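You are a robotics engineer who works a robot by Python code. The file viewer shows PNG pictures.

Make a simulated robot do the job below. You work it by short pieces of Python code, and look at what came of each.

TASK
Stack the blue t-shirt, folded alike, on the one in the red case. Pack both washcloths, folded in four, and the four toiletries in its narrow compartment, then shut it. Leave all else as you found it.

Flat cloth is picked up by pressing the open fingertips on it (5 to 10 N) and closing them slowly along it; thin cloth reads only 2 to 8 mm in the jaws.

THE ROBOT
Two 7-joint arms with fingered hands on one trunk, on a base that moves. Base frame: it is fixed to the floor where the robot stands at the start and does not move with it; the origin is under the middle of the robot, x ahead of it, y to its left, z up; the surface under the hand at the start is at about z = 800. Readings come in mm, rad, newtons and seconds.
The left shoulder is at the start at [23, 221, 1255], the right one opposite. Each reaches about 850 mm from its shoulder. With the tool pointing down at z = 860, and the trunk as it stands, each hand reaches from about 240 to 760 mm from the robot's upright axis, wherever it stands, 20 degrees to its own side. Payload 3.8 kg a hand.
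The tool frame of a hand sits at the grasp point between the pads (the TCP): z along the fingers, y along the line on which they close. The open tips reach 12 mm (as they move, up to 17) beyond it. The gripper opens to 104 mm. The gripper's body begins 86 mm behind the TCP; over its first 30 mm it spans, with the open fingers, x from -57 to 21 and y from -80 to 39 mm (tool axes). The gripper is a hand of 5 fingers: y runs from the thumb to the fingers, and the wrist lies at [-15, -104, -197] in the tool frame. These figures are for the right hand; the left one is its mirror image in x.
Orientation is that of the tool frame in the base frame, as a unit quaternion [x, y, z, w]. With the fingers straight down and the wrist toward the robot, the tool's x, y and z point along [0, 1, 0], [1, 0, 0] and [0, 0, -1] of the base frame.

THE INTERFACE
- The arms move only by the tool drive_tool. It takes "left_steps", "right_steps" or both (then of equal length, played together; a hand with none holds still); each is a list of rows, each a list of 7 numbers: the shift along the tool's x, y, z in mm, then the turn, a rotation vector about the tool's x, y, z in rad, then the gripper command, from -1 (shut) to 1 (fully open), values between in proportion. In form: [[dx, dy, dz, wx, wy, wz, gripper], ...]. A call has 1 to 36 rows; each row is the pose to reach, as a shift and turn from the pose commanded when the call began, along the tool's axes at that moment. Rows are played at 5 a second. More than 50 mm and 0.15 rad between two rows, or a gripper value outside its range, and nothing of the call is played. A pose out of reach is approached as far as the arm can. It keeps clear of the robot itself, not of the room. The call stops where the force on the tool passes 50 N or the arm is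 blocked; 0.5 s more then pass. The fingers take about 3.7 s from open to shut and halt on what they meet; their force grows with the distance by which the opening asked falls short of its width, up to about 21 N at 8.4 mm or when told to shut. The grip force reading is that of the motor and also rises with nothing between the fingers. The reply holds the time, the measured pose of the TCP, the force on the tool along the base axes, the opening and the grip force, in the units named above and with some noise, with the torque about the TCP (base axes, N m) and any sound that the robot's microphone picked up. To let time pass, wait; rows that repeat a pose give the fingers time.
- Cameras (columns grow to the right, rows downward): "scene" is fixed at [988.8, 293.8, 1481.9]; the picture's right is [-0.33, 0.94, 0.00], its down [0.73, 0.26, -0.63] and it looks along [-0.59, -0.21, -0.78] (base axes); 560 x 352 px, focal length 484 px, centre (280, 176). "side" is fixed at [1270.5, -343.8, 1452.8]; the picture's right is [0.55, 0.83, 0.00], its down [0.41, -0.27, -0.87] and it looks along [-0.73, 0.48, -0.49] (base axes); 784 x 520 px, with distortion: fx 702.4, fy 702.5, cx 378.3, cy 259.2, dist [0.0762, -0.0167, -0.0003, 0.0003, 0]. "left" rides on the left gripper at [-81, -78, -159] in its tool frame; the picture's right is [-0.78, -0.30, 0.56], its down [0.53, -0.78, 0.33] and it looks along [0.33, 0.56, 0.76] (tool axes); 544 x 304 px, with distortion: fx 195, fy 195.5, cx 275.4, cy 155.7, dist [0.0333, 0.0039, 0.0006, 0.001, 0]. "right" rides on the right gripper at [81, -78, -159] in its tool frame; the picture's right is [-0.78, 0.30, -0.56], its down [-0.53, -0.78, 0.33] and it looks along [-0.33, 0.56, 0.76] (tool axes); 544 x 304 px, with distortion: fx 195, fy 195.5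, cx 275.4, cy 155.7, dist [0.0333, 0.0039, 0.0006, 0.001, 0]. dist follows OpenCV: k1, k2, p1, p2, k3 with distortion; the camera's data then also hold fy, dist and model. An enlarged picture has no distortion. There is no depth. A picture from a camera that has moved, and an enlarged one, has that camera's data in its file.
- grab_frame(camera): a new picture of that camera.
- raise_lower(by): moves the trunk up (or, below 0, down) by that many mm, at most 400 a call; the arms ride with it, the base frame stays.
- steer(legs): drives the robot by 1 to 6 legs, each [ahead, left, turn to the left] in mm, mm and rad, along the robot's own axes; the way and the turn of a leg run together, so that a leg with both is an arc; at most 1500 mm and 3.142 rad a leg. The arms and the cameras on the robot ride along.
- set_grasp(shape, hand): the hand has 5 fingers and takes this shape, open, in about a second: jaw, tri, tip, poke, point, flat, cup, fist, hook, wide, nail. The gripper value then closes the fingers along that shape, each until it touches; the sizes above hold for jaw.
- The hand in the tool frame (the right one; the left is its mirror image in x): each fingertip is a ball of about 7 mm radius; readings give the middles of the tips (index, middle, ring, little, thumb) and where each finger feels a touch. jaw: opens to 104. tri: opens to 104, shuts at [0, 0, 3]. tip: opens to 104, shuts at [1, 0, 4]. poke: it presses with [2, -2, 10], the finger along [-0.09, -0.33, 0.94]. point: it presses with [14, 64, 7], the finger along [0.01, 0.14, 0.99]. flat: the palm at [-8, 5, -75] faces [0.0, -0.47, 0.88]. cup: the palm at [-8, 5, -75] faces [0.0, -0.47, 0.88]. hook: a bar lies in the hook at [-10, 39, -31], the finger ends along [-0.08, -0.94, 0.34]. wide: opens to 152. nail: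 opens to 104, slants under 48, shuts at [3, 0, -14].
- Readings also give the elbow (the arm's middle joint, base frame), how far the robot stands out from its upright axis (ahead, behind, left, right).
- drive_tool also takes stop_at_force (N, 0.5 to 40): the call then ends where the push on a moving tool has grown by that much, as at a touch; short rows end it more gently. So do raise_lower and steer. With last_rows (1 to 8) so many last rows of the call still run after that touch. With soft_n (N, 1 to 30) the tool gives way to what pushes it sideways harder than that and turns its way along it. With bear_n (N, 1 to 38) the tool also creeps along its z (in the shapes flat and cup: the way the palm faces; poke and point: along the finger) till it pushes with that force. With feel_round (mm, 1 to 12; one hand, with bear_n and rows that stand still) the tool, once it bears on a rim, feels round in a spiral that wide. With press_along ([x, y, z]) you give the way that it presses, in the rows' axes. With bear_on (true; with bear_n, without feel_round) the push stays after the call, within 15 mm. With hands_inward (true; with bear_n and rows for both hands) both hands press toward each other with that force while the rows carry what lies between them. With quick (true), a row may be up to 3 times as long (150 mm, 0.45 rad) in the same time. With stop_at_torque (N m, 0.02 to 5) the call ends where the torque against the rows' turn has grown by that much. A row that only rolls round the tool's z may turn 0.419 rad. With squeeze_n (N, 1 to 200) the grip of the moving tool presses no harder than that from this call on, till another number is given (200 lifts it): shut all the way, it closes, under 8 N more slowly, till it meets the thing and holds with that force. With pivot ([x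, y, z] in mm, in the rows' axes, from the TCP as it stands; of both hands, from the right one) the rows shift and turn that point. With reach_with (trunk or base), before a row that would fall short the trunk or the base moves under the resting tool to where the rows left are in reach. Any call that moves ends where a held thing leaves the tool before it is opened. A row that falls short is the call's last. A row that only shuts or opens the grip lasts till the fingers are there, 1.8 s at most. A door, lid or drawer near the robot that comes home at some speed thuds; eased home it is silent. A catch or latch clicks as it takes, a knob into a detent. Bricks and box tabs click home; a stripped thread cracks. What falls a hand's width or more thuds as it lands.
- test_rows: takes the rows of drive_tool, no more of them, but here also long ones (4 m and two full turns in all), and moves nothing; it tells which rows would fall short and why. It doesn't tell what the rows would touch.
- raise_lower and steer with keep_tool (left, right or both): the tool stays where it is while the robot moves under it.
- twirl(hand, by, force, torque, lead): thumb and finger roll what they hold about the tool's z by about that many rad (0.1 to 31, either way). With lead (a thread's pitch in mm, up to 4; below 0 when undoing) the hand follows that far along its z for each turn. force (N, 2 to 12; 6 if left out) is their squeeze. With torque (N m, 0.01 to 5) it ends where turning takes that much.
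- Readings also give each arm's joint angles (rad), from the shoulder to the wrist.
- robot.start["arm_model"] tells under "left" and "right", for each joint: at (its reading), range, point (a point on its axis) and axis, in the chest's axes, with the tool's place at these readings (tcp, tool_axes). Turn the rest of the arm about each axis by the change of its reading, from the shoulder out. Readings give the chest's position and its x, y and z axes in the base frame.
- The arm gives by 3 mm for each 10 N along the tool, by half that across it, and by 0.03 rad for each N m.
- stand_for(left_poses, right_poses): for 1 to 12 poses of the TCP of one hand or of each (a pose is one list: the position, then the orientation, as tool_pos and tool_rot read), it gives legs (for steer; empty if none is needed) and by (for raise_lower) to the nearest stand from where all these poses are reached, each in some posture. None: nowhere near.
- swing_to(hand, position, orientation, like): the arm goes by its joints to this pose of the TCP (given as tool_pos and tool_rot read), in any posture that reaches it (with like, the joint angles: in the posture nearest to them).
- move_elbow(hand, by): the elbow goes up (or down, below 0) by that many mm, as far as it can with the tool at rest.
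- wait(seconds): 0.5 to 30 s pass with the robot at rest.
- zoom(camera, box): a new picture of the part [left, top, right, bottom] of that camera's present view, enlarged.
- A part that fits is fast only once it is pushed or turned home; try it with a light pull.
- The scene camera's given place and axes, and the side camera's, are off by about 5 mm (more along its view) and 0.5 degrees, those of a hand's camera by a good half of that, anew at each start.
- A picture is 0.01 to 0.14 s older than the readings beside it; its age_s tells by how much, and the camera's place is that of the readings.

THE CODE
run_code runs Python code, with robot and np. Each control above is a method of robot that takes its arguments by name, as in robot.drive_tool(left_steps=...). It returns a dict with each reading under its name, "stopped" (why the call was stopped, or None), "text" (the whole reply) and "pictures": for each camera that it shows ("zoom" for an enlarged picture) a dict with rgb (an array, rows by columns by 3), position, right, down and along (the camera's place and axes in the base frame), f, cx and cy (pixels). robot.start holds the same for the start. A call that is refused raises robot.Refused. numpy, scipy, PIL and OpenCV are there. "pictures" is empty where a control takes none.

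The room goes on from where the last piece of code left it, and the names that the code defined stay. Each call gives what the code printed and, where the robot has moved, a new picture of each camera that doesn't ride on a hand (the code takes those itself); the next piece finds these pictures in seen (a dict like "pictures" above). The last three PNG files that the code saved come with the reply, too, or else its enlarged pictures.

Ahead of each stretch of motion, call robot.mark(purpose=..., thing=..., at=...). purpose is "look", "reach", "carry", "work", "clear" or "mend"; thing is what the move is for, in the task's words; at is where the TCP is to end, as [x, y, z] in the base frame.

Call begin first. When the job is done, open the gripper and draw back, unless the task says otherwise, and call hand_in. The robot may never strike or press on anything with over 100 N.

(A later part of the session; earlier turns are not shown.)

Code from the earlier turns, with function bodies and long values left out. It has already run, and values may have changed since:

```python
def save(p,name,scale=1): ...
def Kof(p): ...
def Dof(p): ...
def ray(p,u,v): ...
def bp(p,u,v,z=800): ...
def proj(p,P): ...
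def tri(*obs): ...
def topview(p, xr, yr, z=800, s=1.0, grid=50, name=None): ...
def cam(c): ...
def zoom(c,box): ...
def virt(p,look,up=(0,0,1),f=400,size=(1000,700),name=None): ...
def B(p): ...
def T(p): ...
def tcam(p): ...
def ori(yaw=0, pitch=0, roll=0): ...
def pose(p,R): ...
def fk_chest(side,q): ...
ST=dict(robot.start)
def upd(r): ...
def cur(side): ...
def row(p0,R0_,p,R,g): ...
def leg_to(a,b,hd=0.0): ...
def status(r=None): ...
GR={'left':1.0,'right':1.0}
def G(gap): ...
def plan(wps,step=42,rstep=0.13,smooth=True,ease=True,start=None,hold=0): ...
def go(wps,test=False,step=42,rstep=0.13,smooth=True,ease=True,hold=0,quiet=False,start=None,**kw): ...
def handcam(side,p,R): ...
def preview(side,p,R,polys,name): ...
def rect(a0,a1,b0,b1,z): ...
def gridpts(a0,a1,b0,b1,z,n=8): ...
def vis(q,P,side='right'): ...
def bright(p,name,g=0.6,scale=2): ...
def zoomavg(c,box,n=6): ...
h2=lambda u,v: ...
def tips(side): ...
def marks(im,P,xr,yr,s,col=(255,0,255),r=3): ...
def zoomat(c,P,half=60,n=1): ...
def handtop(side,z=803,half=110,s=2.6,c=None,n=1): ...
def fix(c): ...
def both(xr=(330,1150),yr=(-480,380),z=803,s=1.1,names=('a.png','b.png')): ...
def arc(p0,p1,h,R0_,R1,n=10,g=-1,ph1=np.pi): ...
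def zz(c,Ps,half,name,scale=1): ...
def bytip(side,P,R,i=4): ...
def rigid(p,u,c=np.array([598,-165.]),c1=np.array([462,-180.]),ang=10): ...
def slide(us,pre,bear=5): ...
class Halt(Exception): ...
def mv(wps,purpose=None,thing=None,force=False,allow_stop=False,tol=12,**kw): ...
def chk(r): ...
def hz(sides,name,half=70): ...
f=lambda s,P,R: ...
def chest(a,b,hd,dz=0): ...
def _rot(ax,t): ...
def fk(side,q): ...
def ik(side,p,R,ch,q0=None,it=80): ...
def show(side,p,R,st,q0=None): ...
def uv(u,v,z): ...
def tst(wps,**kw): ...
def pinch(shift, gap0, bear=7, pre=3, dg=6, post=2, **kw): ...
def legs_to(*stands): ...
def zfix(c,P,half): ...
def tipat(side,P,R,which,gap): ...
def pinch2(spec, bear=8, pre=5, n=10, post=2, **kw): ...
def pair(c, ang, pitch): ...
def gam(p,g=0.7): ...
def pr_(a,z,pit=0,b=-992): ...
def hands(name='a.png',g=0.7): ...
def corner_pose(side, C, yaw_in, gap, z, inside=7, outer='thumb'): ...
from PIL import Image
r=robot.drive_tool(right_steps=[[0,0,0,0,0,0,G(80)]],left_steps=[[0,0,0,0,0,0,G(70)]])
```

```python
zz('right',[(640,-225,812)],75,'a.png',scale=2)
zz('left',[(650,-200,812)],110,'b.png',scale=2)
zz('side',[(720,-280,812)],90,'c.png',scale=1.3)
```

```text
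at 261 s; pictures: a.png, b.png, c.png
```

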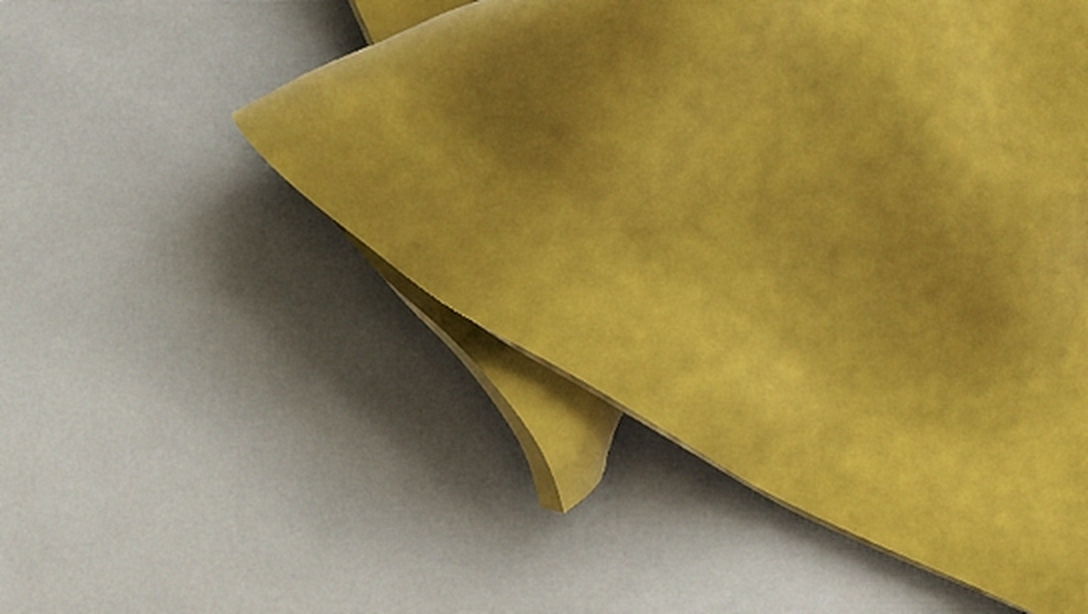

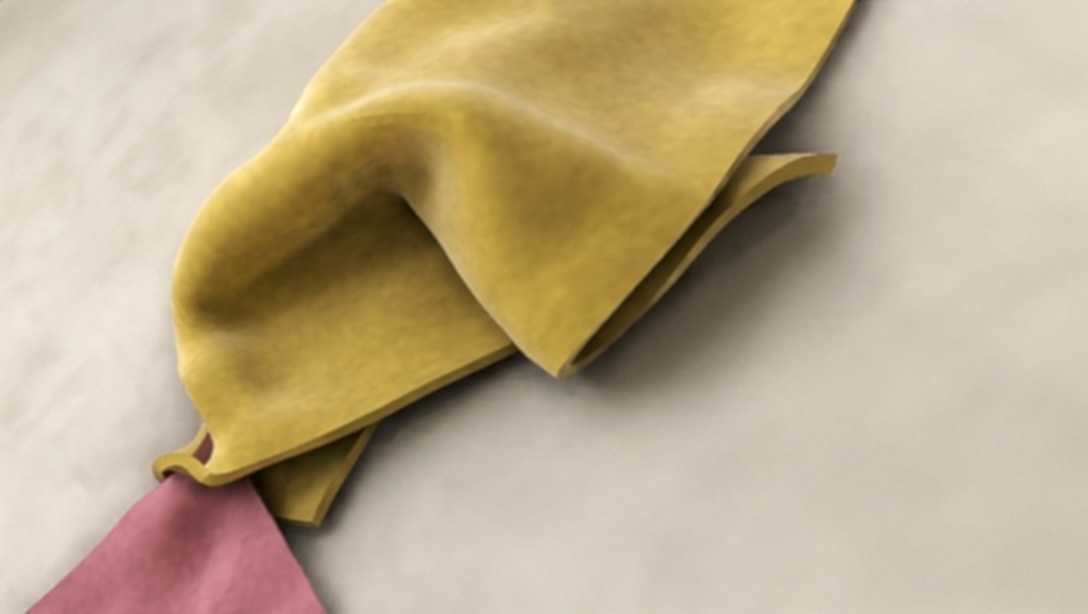

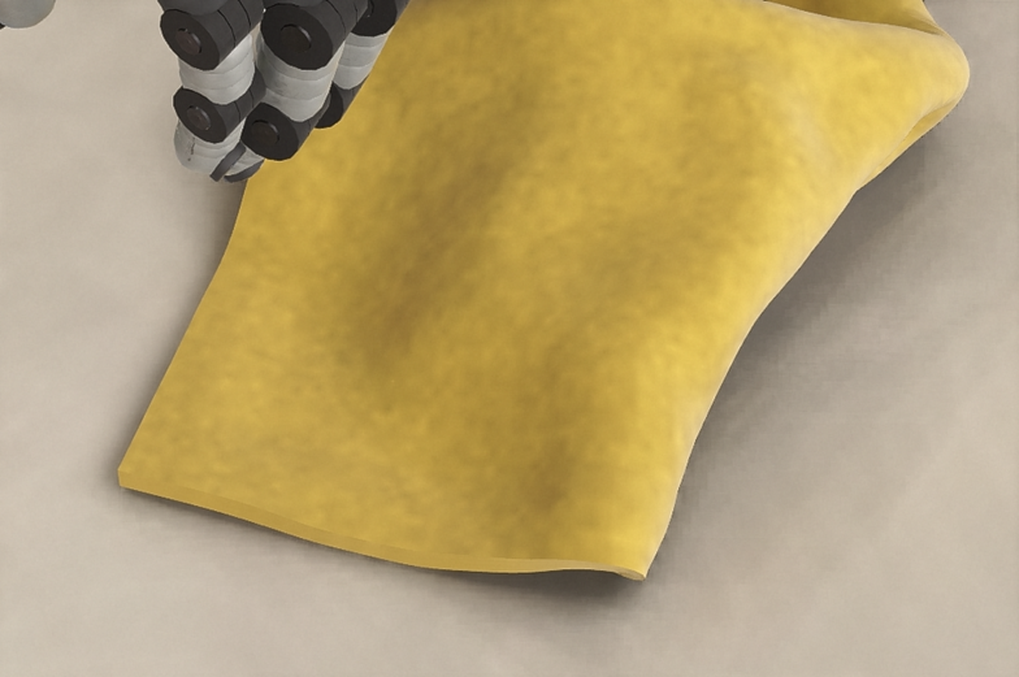

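```python
cp=corner_pose('right',(658,-351),52,30,822,inside=9)
print(cp)
p3,R3=cp[0],cp[1]
mv({'right':[((p3[0],p3[1],850),R3,G(30)),(p3,R3,G(30))]},'reach','yellow washcloth',step=25)
print(tips('right'))
Image.fromarray(handtop('right',803,70,5)).save('a.png')
zz('side',[(670,-335,808)],60,'b.png',scale=1.2)
```

```text
Traceback (most recent call last):
  File "code100", line 2, in <module>
    cp=corner_pose('right',(658,-351),52,30,822,inside=9)
  File "code65", line 9, in corner_pose
    d=np.array([np.cos(np.radians(yaw_in)),np.sin(np.radians(yaw_in)),0]); p=np.array(C,float)+d*(inside+gap/2+7.5); p[2]=z
                                                                             ~~~~~~~~~~~~~~~~~^~~~~~~~~~~~~~~~~~~~~
ValueError: operands could not be broadcast together with shapes (2,) (3,)
at 261 s; pictures: none, as the robot has not moved
```

```python
cp=corner_pose('right',(658,-351,0),52,30,822,inside=9)
print(cp)
p3,R3=cp[0],cp[1]
mv({'right':[((p3[0],p3[1],850),R3,G(30)),(p3,R3,G(30))]},'reach','yellow washcloth',step=25)
print(tips('right'))
Image.fromarray(handtop('right',803,70,5)).save('a.png')
zz('side',[(670,-335,808)],60,'b.png',scale=1.2)
```

```text
(array([ 677.4, -326.2,  822. ]), array([[-0.8,  0.6,  0. ],
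       [ 0.6,  0.8,  0. ],
       [ 0. ,  0. , -1. ]]), -0.42307692307692313)
t 263.4 stopped: None | stand [ 136.1 -151.4] hd -0.076 chest [ 119.6 -149.7 1247.2] pitch 0.052 out [630.0, 360.0, 530.0, 460.0]
  left [599.5  10.5 921.5] z [  -1.    0. -100.] y [ 94. -34.  -1.] F [ 2.   0.2 -0.9] gap 39.3 grip 0.0 elbow [ 272.9  286.9 1075.9]
  right [ 677.3 -325.6  822.5] z [  -0.   -0. -100.] y [61. 79. -0.] F [ 0.2 -1.   0. ] gap 28.9 grip 0.0 elbow [ 339.2 -550.5 1116.2]
  >> ["right joints allow a turn about the tool's z of: [2.793, -0.873]", 'stops so far: 1, the hardest at 54 N']
[[ 686.1 -304.3  818.7]
 [ 699.5 -315.8  818.9]
 [ 713.7 -324.6  822.1]
 [ 725.5 -331.6  834.9]
 [ 663.4 -343.4  820.3]]
at 263 s; pictures: scene, side, a.png, b.png
```

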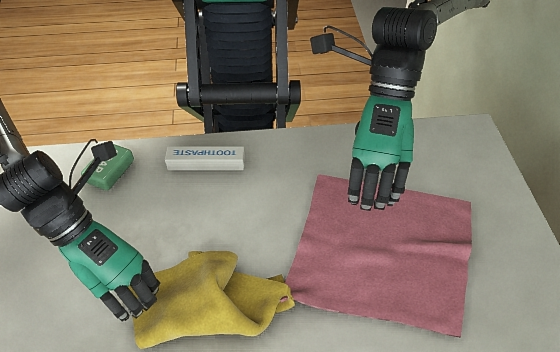

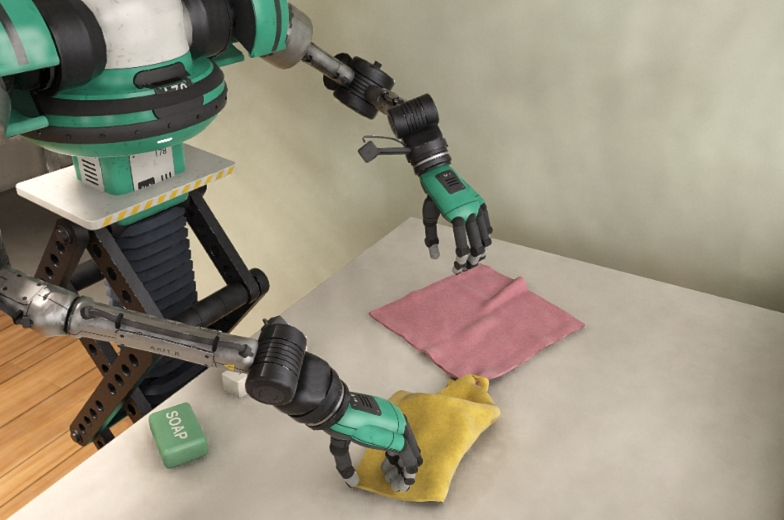

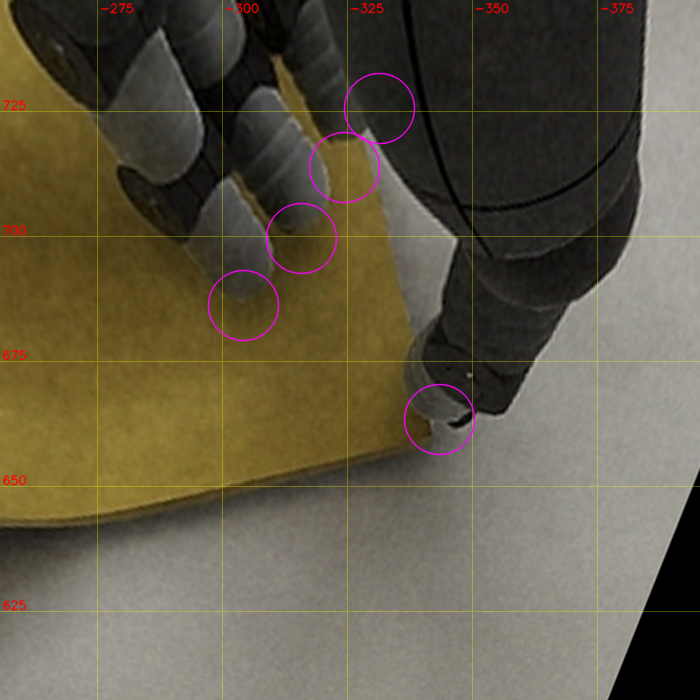

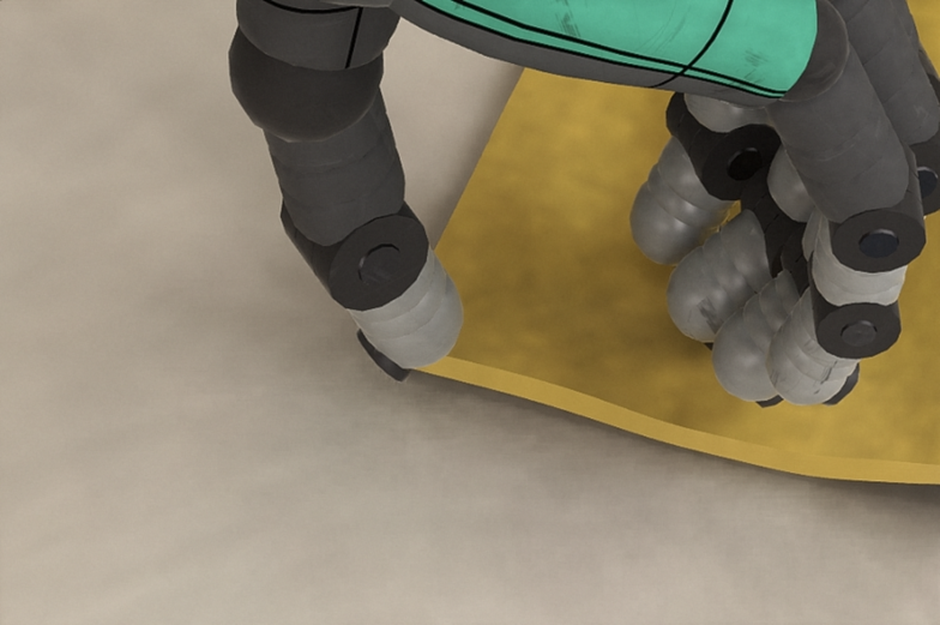

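```python
mv({'right':[((679,-319,821),R3,G(28))]},'reach','yellow washcloth',step=10)
pinch2({'right':(28,-14,0)},bear=7,pre=4,n=5)
hz(['right'],'a.png',70)
zz('side',[(670,-335,808)],60,'b.png',scale=1.2)
```

```text
t 264.0 stopped: None | stand [ 136.1 -151.4] hd -0.076 chest [ 119.9 -149.5 1247.1] pitch 0.052 out [630.0, 360.0, 530.0, 450.0]
  left [599.6  10.7 921.3] z [  -1.    0. -100.] y [ 94. -34.  -1.] F [ 1.9 -0.1 -1.3] gap 39.3 grip 0.1 elbow [ 272.9  286.9 1075.9]
  right [ 679.6 -319.   820.4] z [  -0.   -0. -100.] y [62. 79. -0.] F [-0.1 -0.9 -0.1] gap 27.4 grip 0.1 elbow [ 342.6 -545.5 1114.9]
  >> ["right joints allow a turn about the tool's z of: [2.793, -0.873]", 'stops so far: 1, the hardest at 54 N']
t 266.8 stopped: None | stand [ 136.1 -151.4] hd -0.076 chest [ 119.1 -149.6 1246.9] pitch 0.051 out [620.0, 360.0, 530.0, 460.0]
  left [598.9  10.6 921.8] z [  -1.    0. -100.] y [ 94. -34.  -1.] F [ 1.9  0.3 -1.1] gap 39.3 grip 0.0 elbow [ 272.9  286.9 1075.9]
  right [ 672.5 -328.5  816.8] z [   1.    1. -100.] y [62. 79.  1.] F [2.  0.2 8.7] gap 10.6 grip 20.9 elbow [ 334.7 -553.  1112.1]
  >> ['left_mean force: [1.74, 0.95, -1.07]', 'right_mean force: [1.21, 1.19, 7.87]']
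at 267 s; pictures: scene, side, a.png, b.png
```

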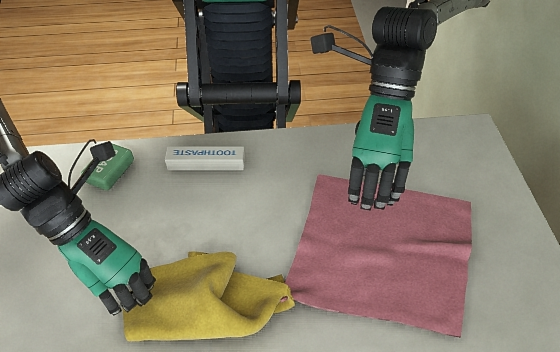

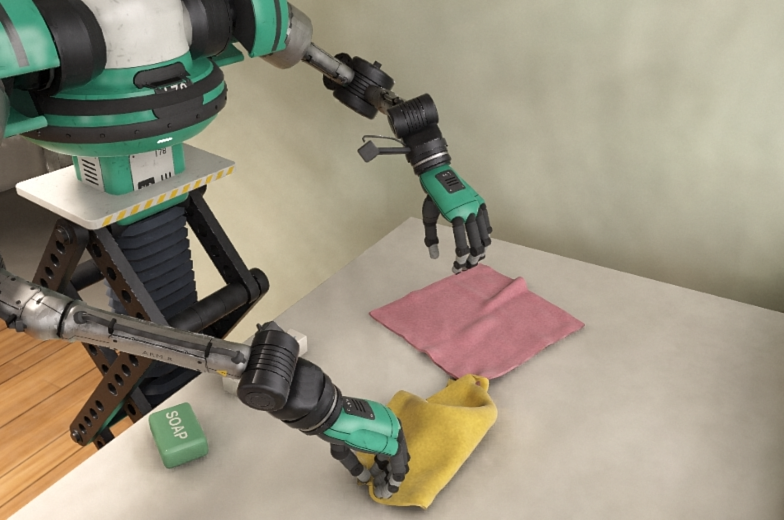

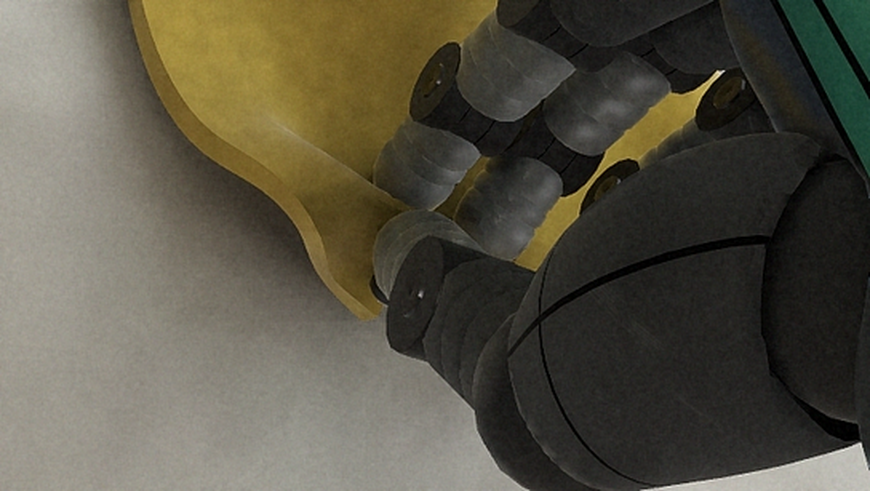

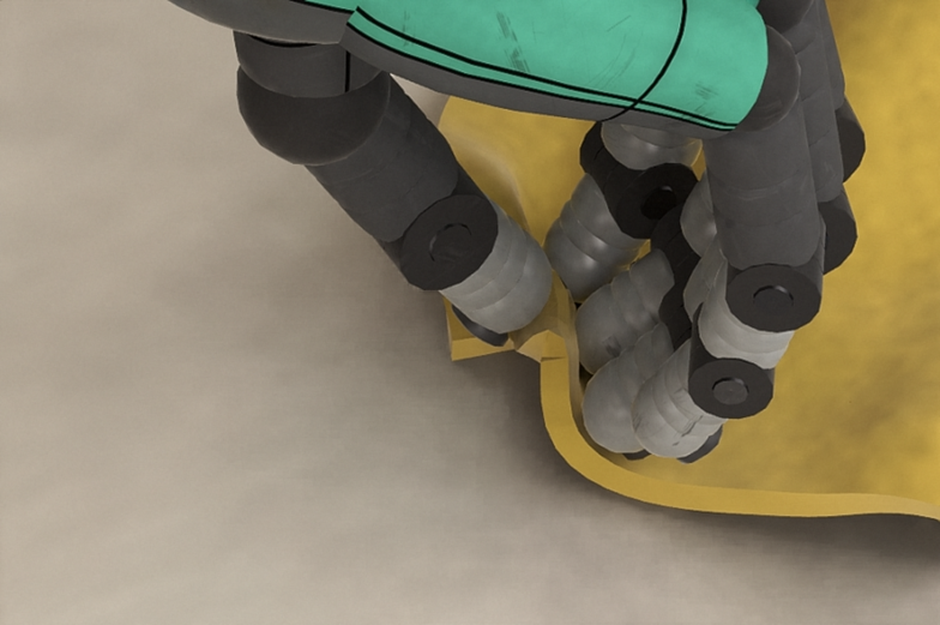

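```python
mv({'right':[((670,-328,860),R3,-1),((660,-290,980),ori(45,0,0),-1),((668,-205,1085),ori(40,0,0),-1)]},'work','yellow washcloth',step=28,allow_stop=True)
zz('side',[(680,-190,930)],210,'a.png',scale=1.3)
zz('scene',[(680,-190,930)],200,'b.png',scale=1.8)
zz('left',[(680,-190,900)],220,'c.png',scale=2)
```

```text
t 269.6 stopped: None | stand [ 136.1 -151.4] hd -0.076 chest [ 120.  -149.6 1246.5] pitch 0.052 out [600.0, 360.0, 530.0, 430.0]
  left [599.5  11.  921.7] z [  -1.    0. -100.] y [ 94. -34.  -1.] F [ 1.7  0.1 -1. ] gap 39.3 grip 0.1 elbow [ 273.  287. 1075.]
  right [ 667.9 -204.6 1078.9] z [  -1.   -1. -100.] y [76. 65. -1.] F [ 0.4 -0.3 -0.6] gap 1.3 grip 20.7 elbow [ 391.4 -528.4 1209.9]
  >> ["right joints allow a turn about the tool's z of: [2.618, -1.571]", 'stops so far: 1, the hardest at 54 N']
at 271 s; pictures: scene, side, a.png, b.png, c.png
```

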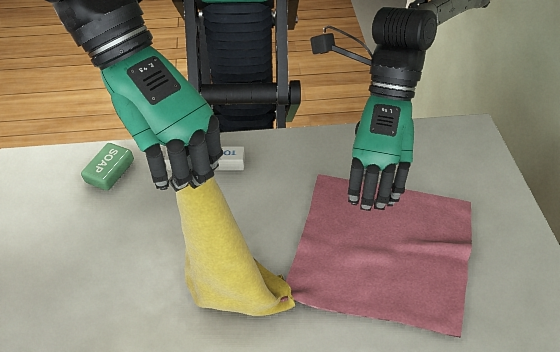

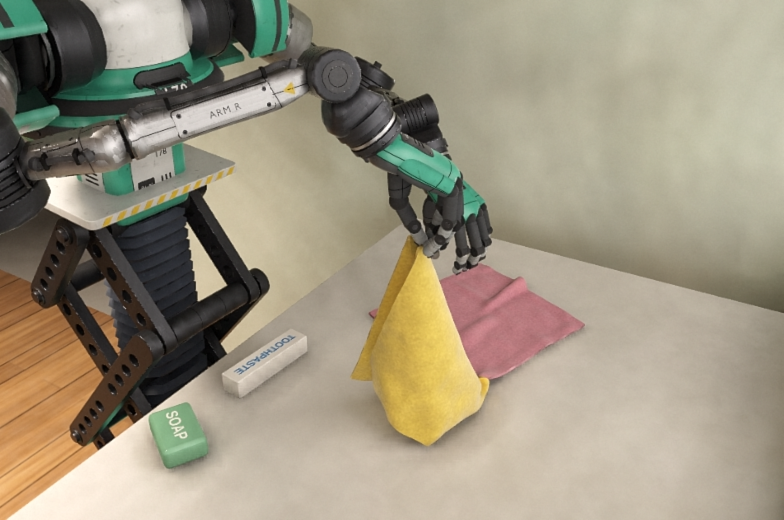

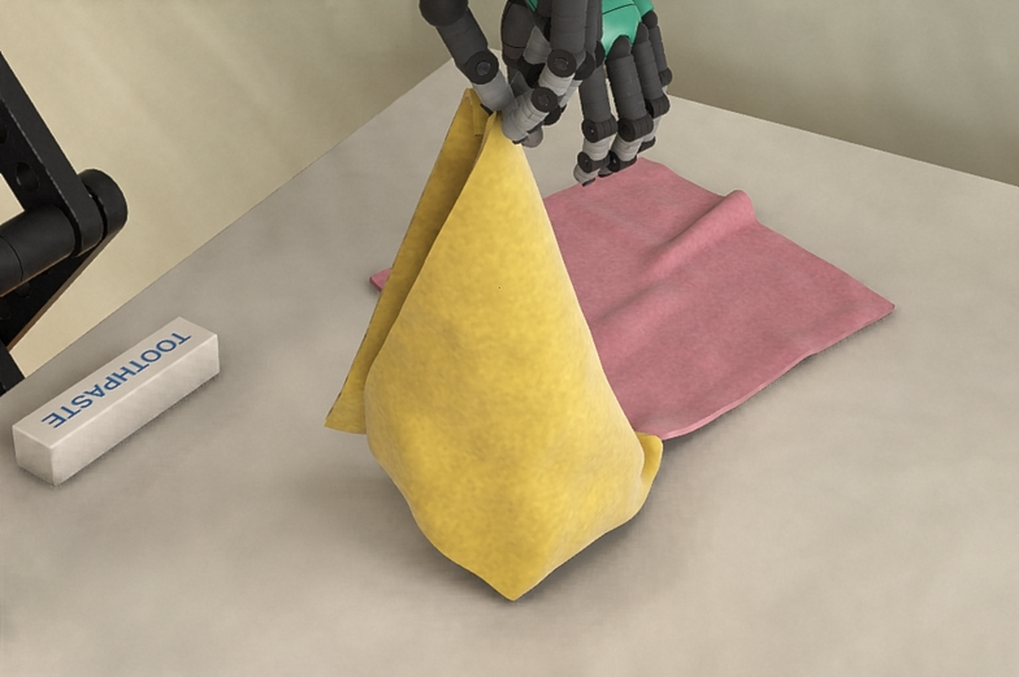

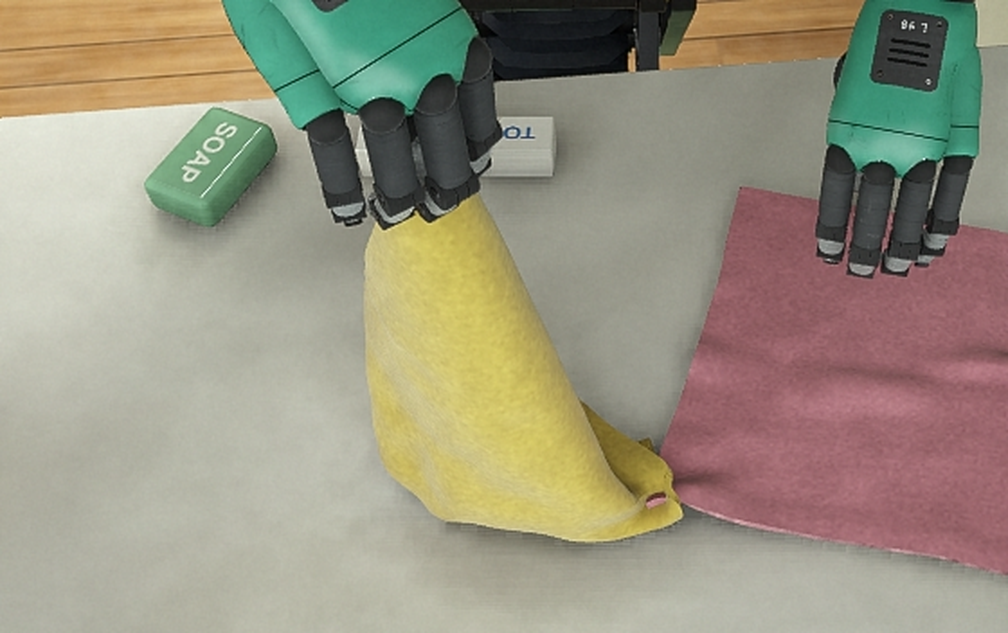

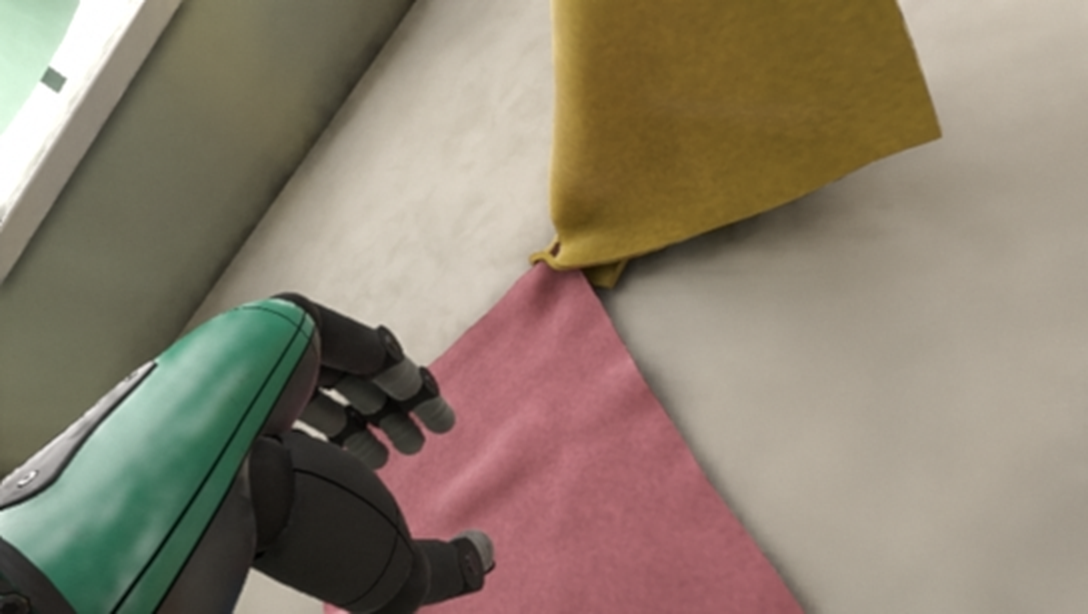

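```python
mv({'right':[((690,-165,1165),ori(35,0,0),-1)]},'work','yellow washcloth',step=22,allow_stop=True)
zz('side',[(690,-160,960)],230,'a.png',scale=1.3)
zz('scene',[(690,-160,930)],200,'b.png',scale=1.8)
zz('left',[(680,-160,880)],220,'c.png',scale=2)
```

```text
t 274.8 stopped: None | stand [ 136.1 -151.4] hd -0.076 chest [ 119.9 -150.  1246.5] pitch 0.052 out [620.0, 360.0, 530.0, 380.0]
  left [599.5  10.7 921.7] z [  -1.    0. -100.] y [ 94. -34.  -1.] F [ 2.   0.1 -1.1] gap 39.3 grip 0.2 elbow [ 273.  287. 1075.]
  right [ 690.4 -165.4 1165.7] z [   0.    0. -100.] y [82. 57.  1.] F [ 0.  -0.4 -0.1] gap 1.3 grip 21.2 elbow [ 417.6 -478.6 1252. ]
  >> ["right joints allow a turn about the tool's z of: [2.094, -1.222]", 'stops so far: 1, the hardest at 54 N']
at 276 s; pictures: scene, side, a.png, b.png, c.png
```

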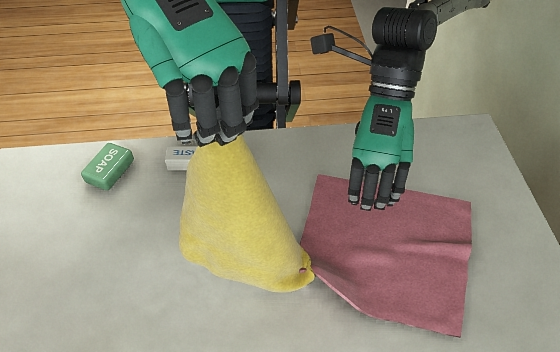

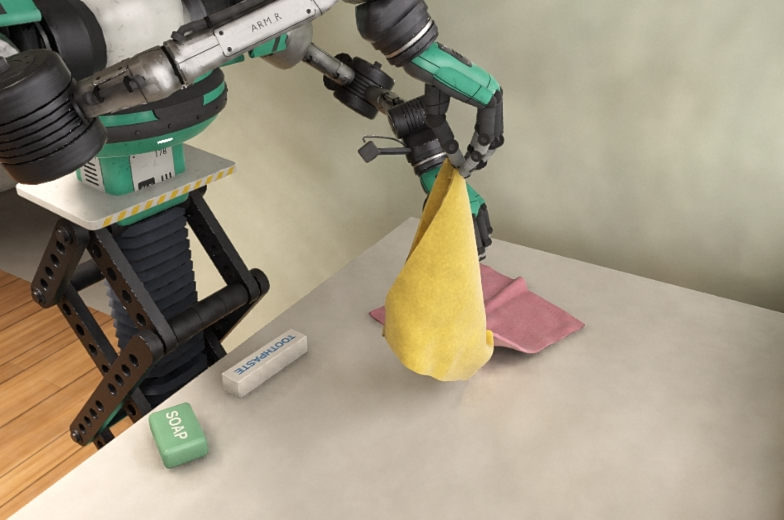

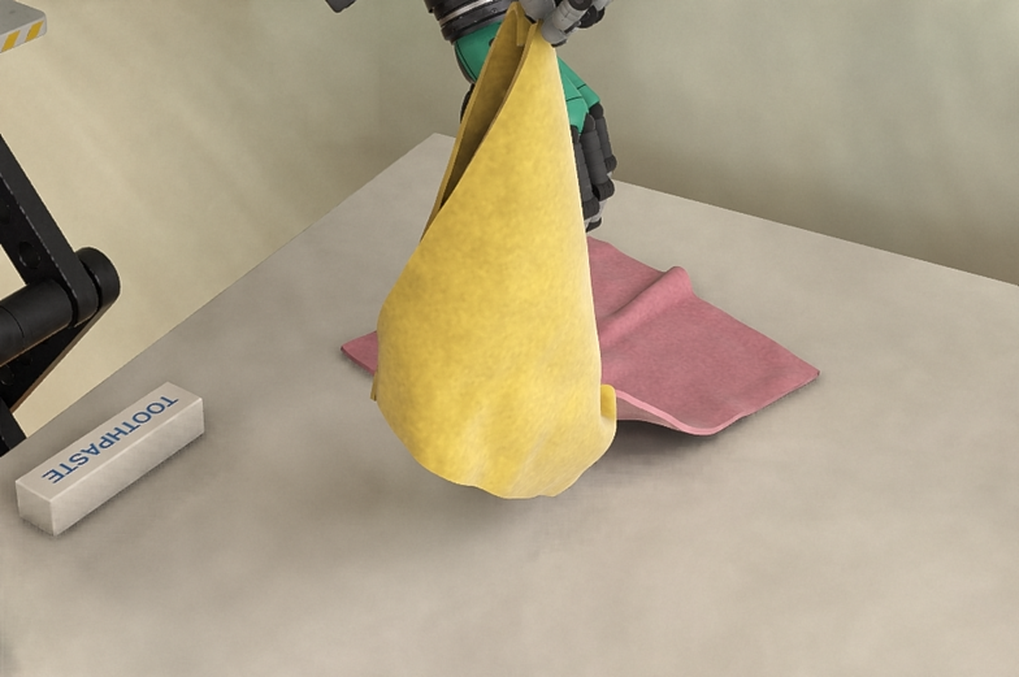

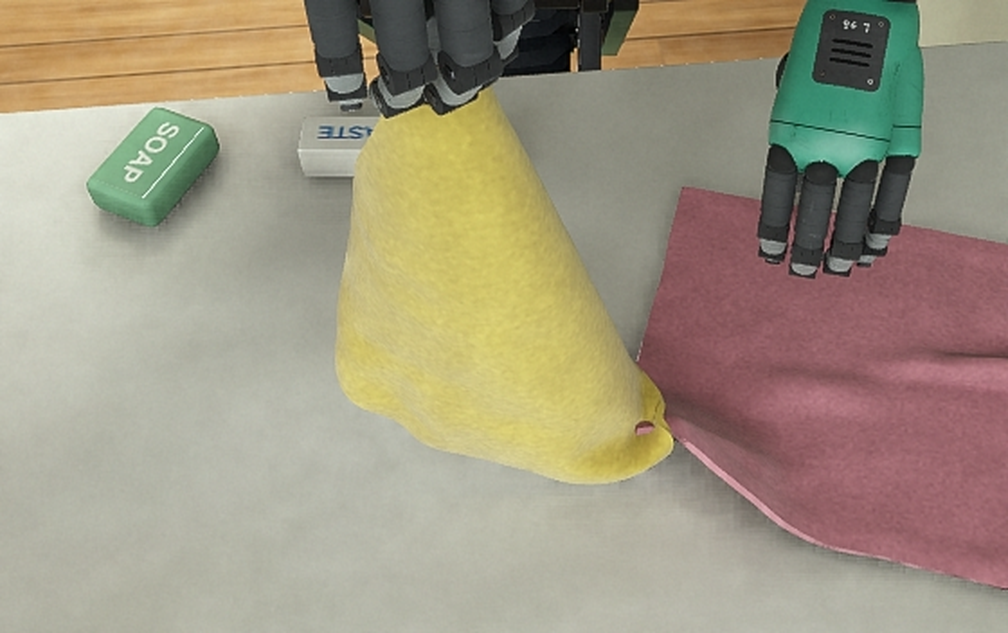

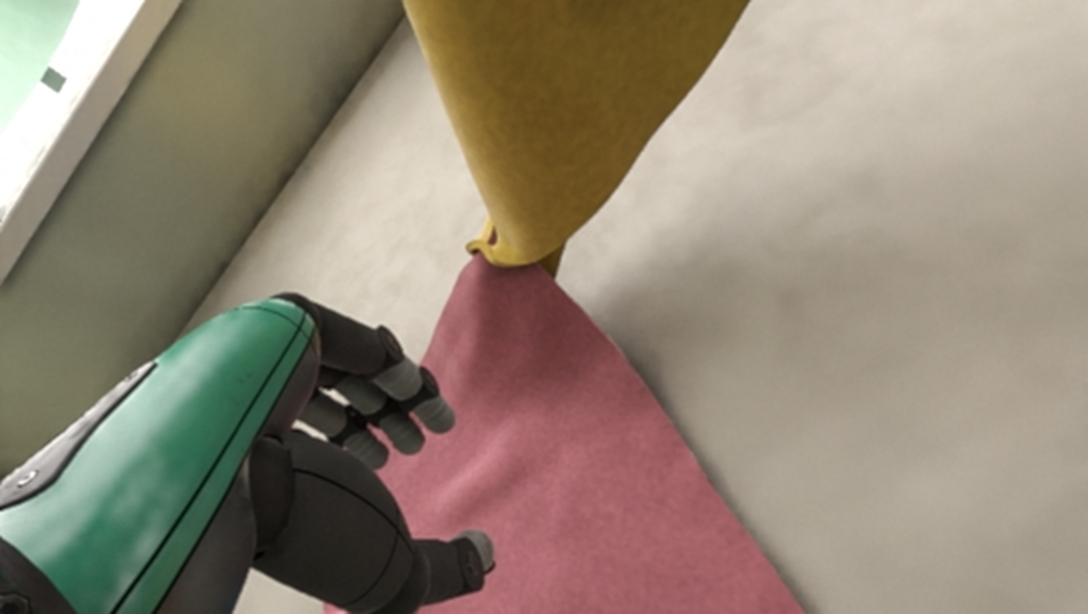

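```python
p=cam('right'); save(p,'a.png',2)
zz('right',[(660,-190,900)],130,'b.png',scale=2)
zz('side',[(680,-190,880)],90,'c.png',scale=1.3)
```

```text
at 276 s; pictures: a.png, b.png, c.png
```

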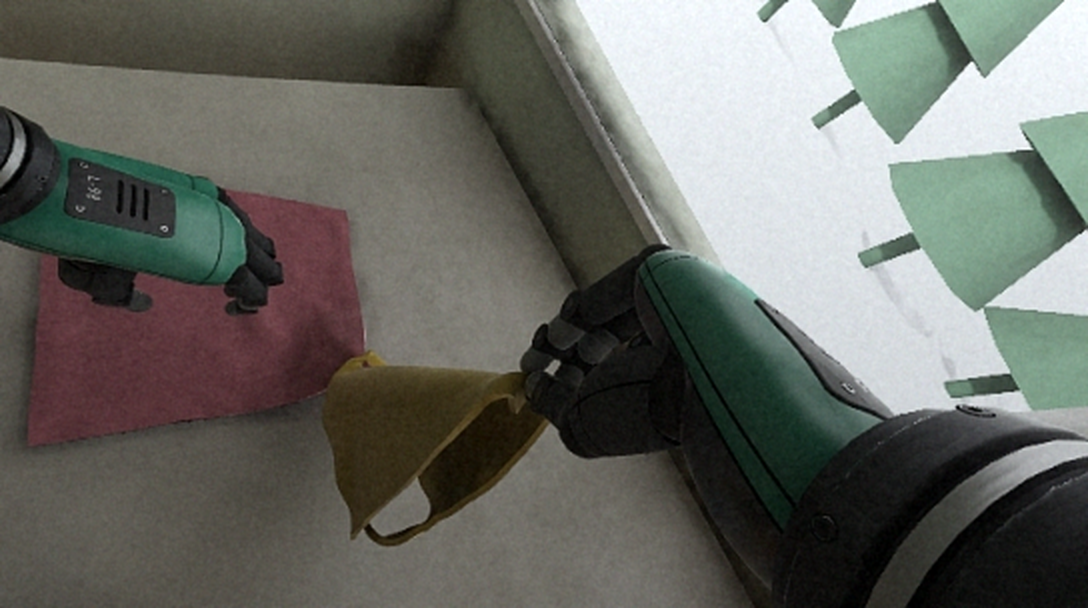

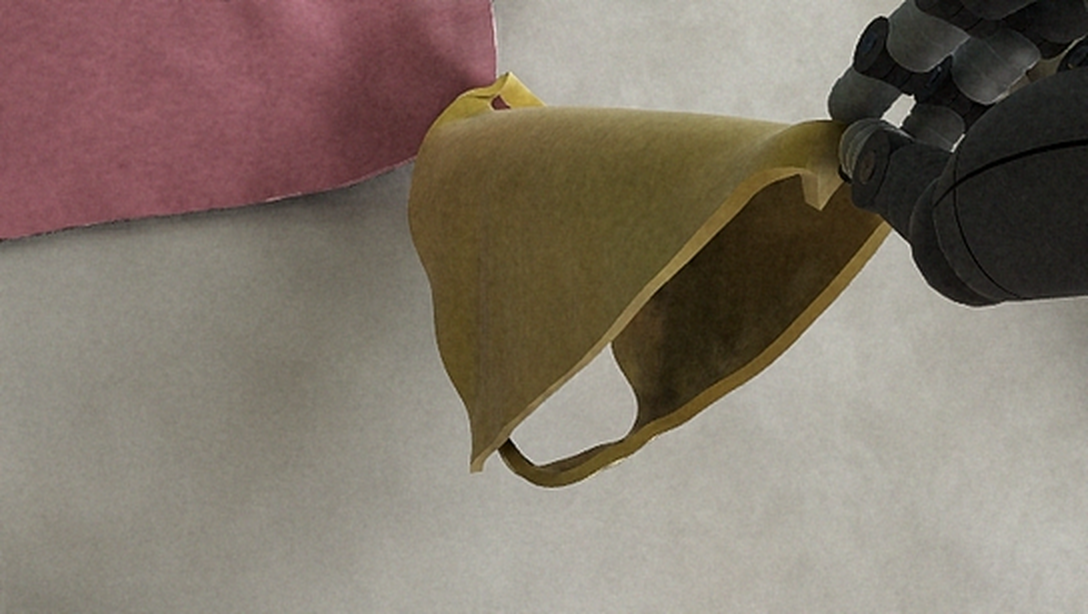

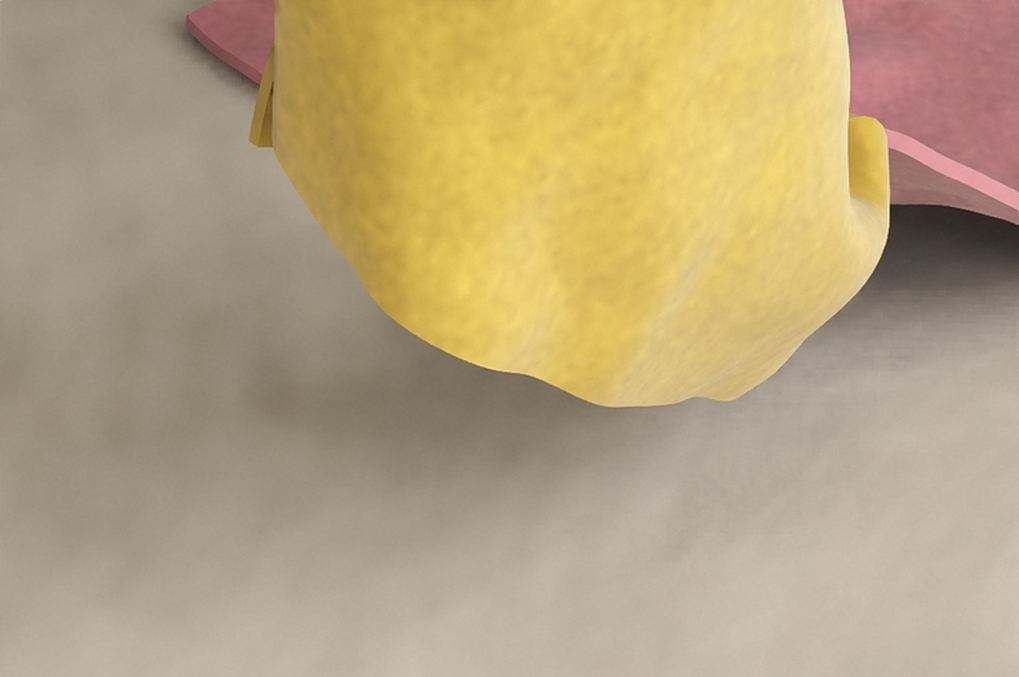

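```python
PZr=zoomat('right',(620,-190,900),80); PZs=zoomat('side',(620,-190,900),80); PZl=cam('left')
save(PZr,'a.png',2); save(PZs,'b.png',1.3); save(PZl,'c.png',2)
print(PZr['rgb'].shape,PZs['rgb'].shape)
```

```text
(307, 544, 3) (521, 784, 3)
at 276 s; pictures: a.png, b.png, c.png
```

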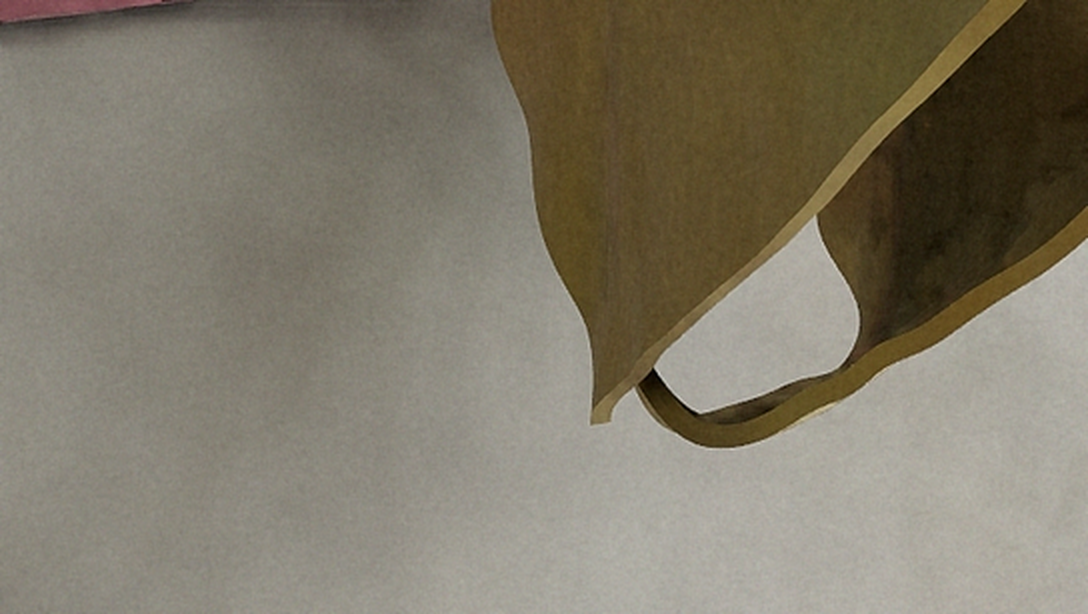

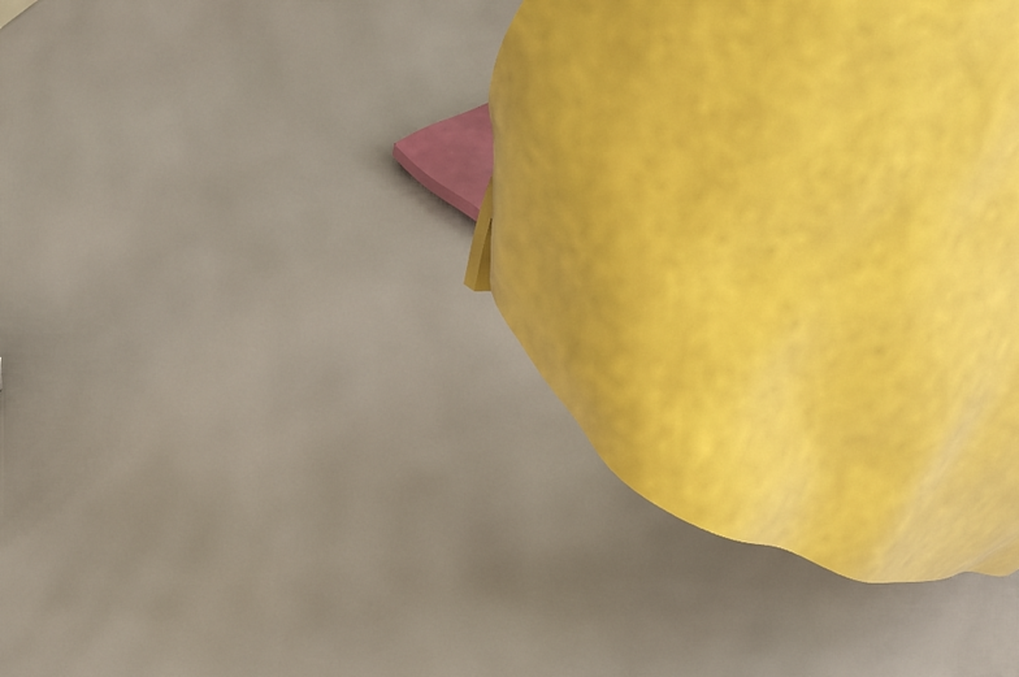

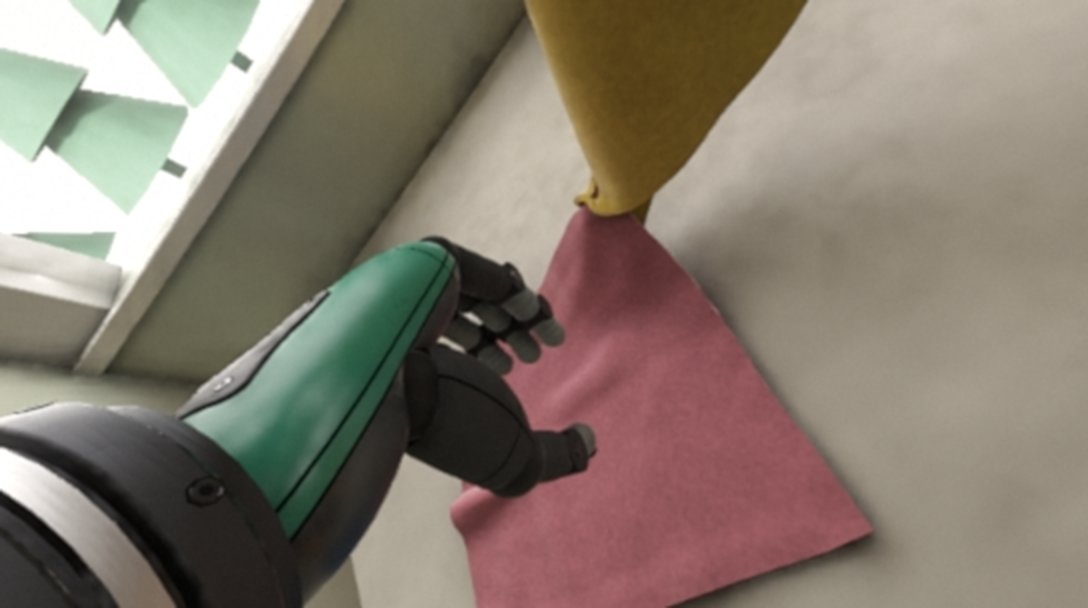

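```python
print(PZr.keys())
print(tri((PZr,600/2,421/2),(PZs,471/1.3,288/1.3)))
for z in (900,920,940): print(z,bp(PZr,600/2,421/2,z),bp(PZr,720/2,437/2,z),bp(PZr,645/2,378/2,z))
PZc=zoomat('scene',(700,-110,860),80); save(PZc,'a.png',1.8)
```

```text
dict_keys(['position', 'right', 'down', 'along', 'f', 'cx', 'cy', 'age_s', 'rgb'])
(array([ 621.6, -214.7,  928.8]), [3.0, 3.0])
900 [ 622.  -221.4  900. ] [ 644.  -243.1  900. ] [ 634.8 -218.9  900. ]
920 [ 620.  -217.8  920. ] [ 641.  -238.5  920. ] [ 632.2 -215.4  920. ]
940 [ 617.9 -214.2  940. ] [ 637.9 -233.8  940. ] [ 629.6 -211.9  940. ]
at 276 s; pictures: a.png
```

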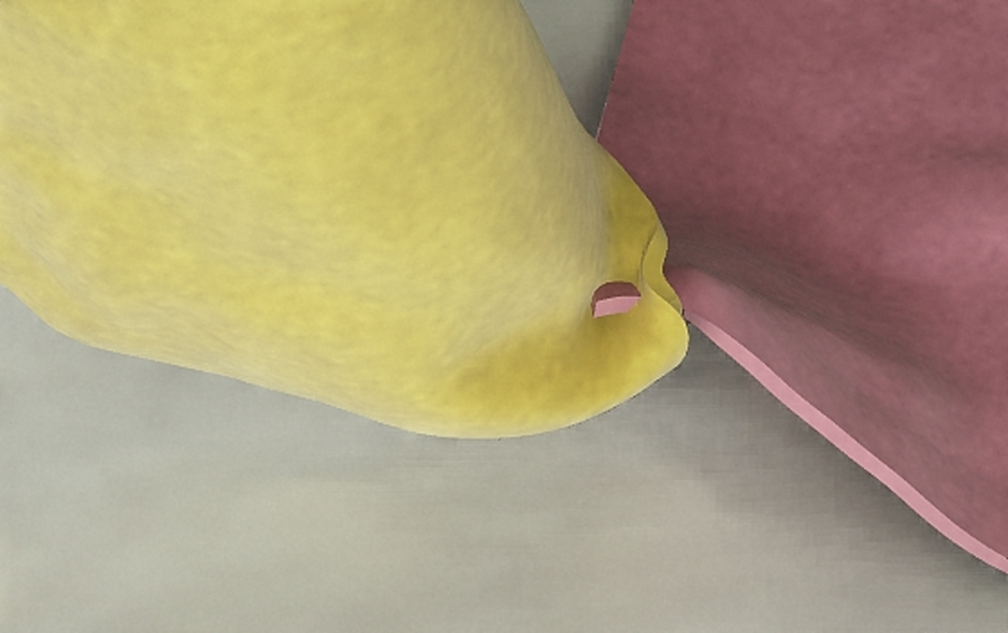

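```python
for ro in (45,-45): print(ro, ori(-90,0,ro)[:,2].round(2), ori(-90,0,ro)[:,1].round(2))
RLa=ori(-75,0,45) if ori(-90,0,45)[0,2]>0 else ori(-75,0,-45)
w={'right':[((600,-175,1140),ori(0,0,0),-1)],'left':[((500,-70,935),RLa,G(50))]}
tst(w)
mv(w,'reach','yellow washcloth',step=18,allow_stop=True)
zz('side',[(620,-160,950)],230,'a.png',scale=1.3)
save(cam('left'),'b.png',2)
zz('right',[(600,-170,900)],150,'c.png',scale=2)
```

```text
45 [ 0.7  0.  -0.7] [ 0. -1.  0.]
-45 [-0.7 -0.  -0.7] [ 0. -1.  0.]
11 rows; left hand would fall short: row 11 (row 11: joint 4 at its end (1 is at the shoulder); short by 7.0 mm and 0.07 rad; the last pose is in reach with the trunk moved by 50.0 mm; with reach_with the robot looks for a place from which the rows are in reach)
Traceback (most recent call last):
  File "code108", line 6, in <module>
    mv(w,'reach','yellow washcloth',step=18,allow_stop=True)
    ~~^^^^^^^^^^^^^^^^^^^^^^^^^^^^^^^^^^^^^^^^^^^^^^^^^^^^^^
  File "code26", line 8, in mv
    raise Halt('NOT MOVED: '+'\n'.join(l for l in r['text'].split('\n') if 'fingertips' not in l))
Halt: NOT MOVED: left hand would fall short: row 11 (row 11: joint 4 at its end (1 is at the shoulder); short by 7.0 mm and 0.07 rad; the last pose is in reach with the trunk moved by 50.0 mm; with reach_with the robot looks for a place from which the rows are in reach)
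at 276 s; pictures: scene, side
```

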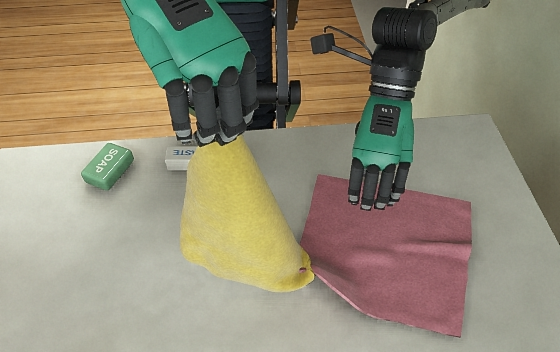

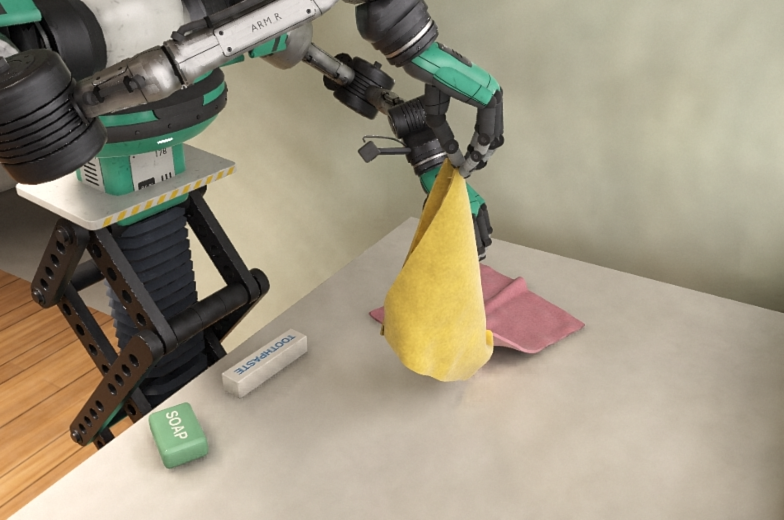

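```python
RLa=ori(-60,0,30)
w={'right':[((600,-175,1140),ori(0,0,0),-1)],'left':[((510,-105,925),RLa,G(50))]}
tst(w)
mv(w,'reach','yellow washcloth',step=18,allow_stop=True)
zz('side',[(620,-160,950)],230,'a.png',scale=1.3)
save(cam('left'),'b.png',2)
zz('right',[(600,-170,900)],150,'c.png',scale=2)
```

```text
8 rows; every row is in reach
t 278.6 stopped: None | stand [ 136.1 -151.4] hd -0.076 chest [ 120.  -150.  1246.7] pitch 0.052 out [520.0, 360.0, 480.0, 390.0]
  left [ 510.4 -105.   924.5] z [ 44.  25. -86.] y [ 50. -87.  -0.] F [ 0.6 -0.5 -0.5] gap 48.8 grip 0.0 elbow [ 285.9  251.  1044.8]
  right [ 600.  -175.6 1139.5] z [  -0.   -1. -100.] y [100.  -0.  -0.] F [ 0.4  0.  -0.4] gap 1.3 grip 20.9 elbow [ 409.8 -497.2 1259.9]
  >> ["left joints allow a turn about the tool's z of: [4.189, -2.094]", "right joints allow a turn about the tool's z of: [2.269, -2.967]", 'stops so far: 1, the hardest at 54 N']
at 280 s; pictures: scene, side, a.png, b.png, c.png
```

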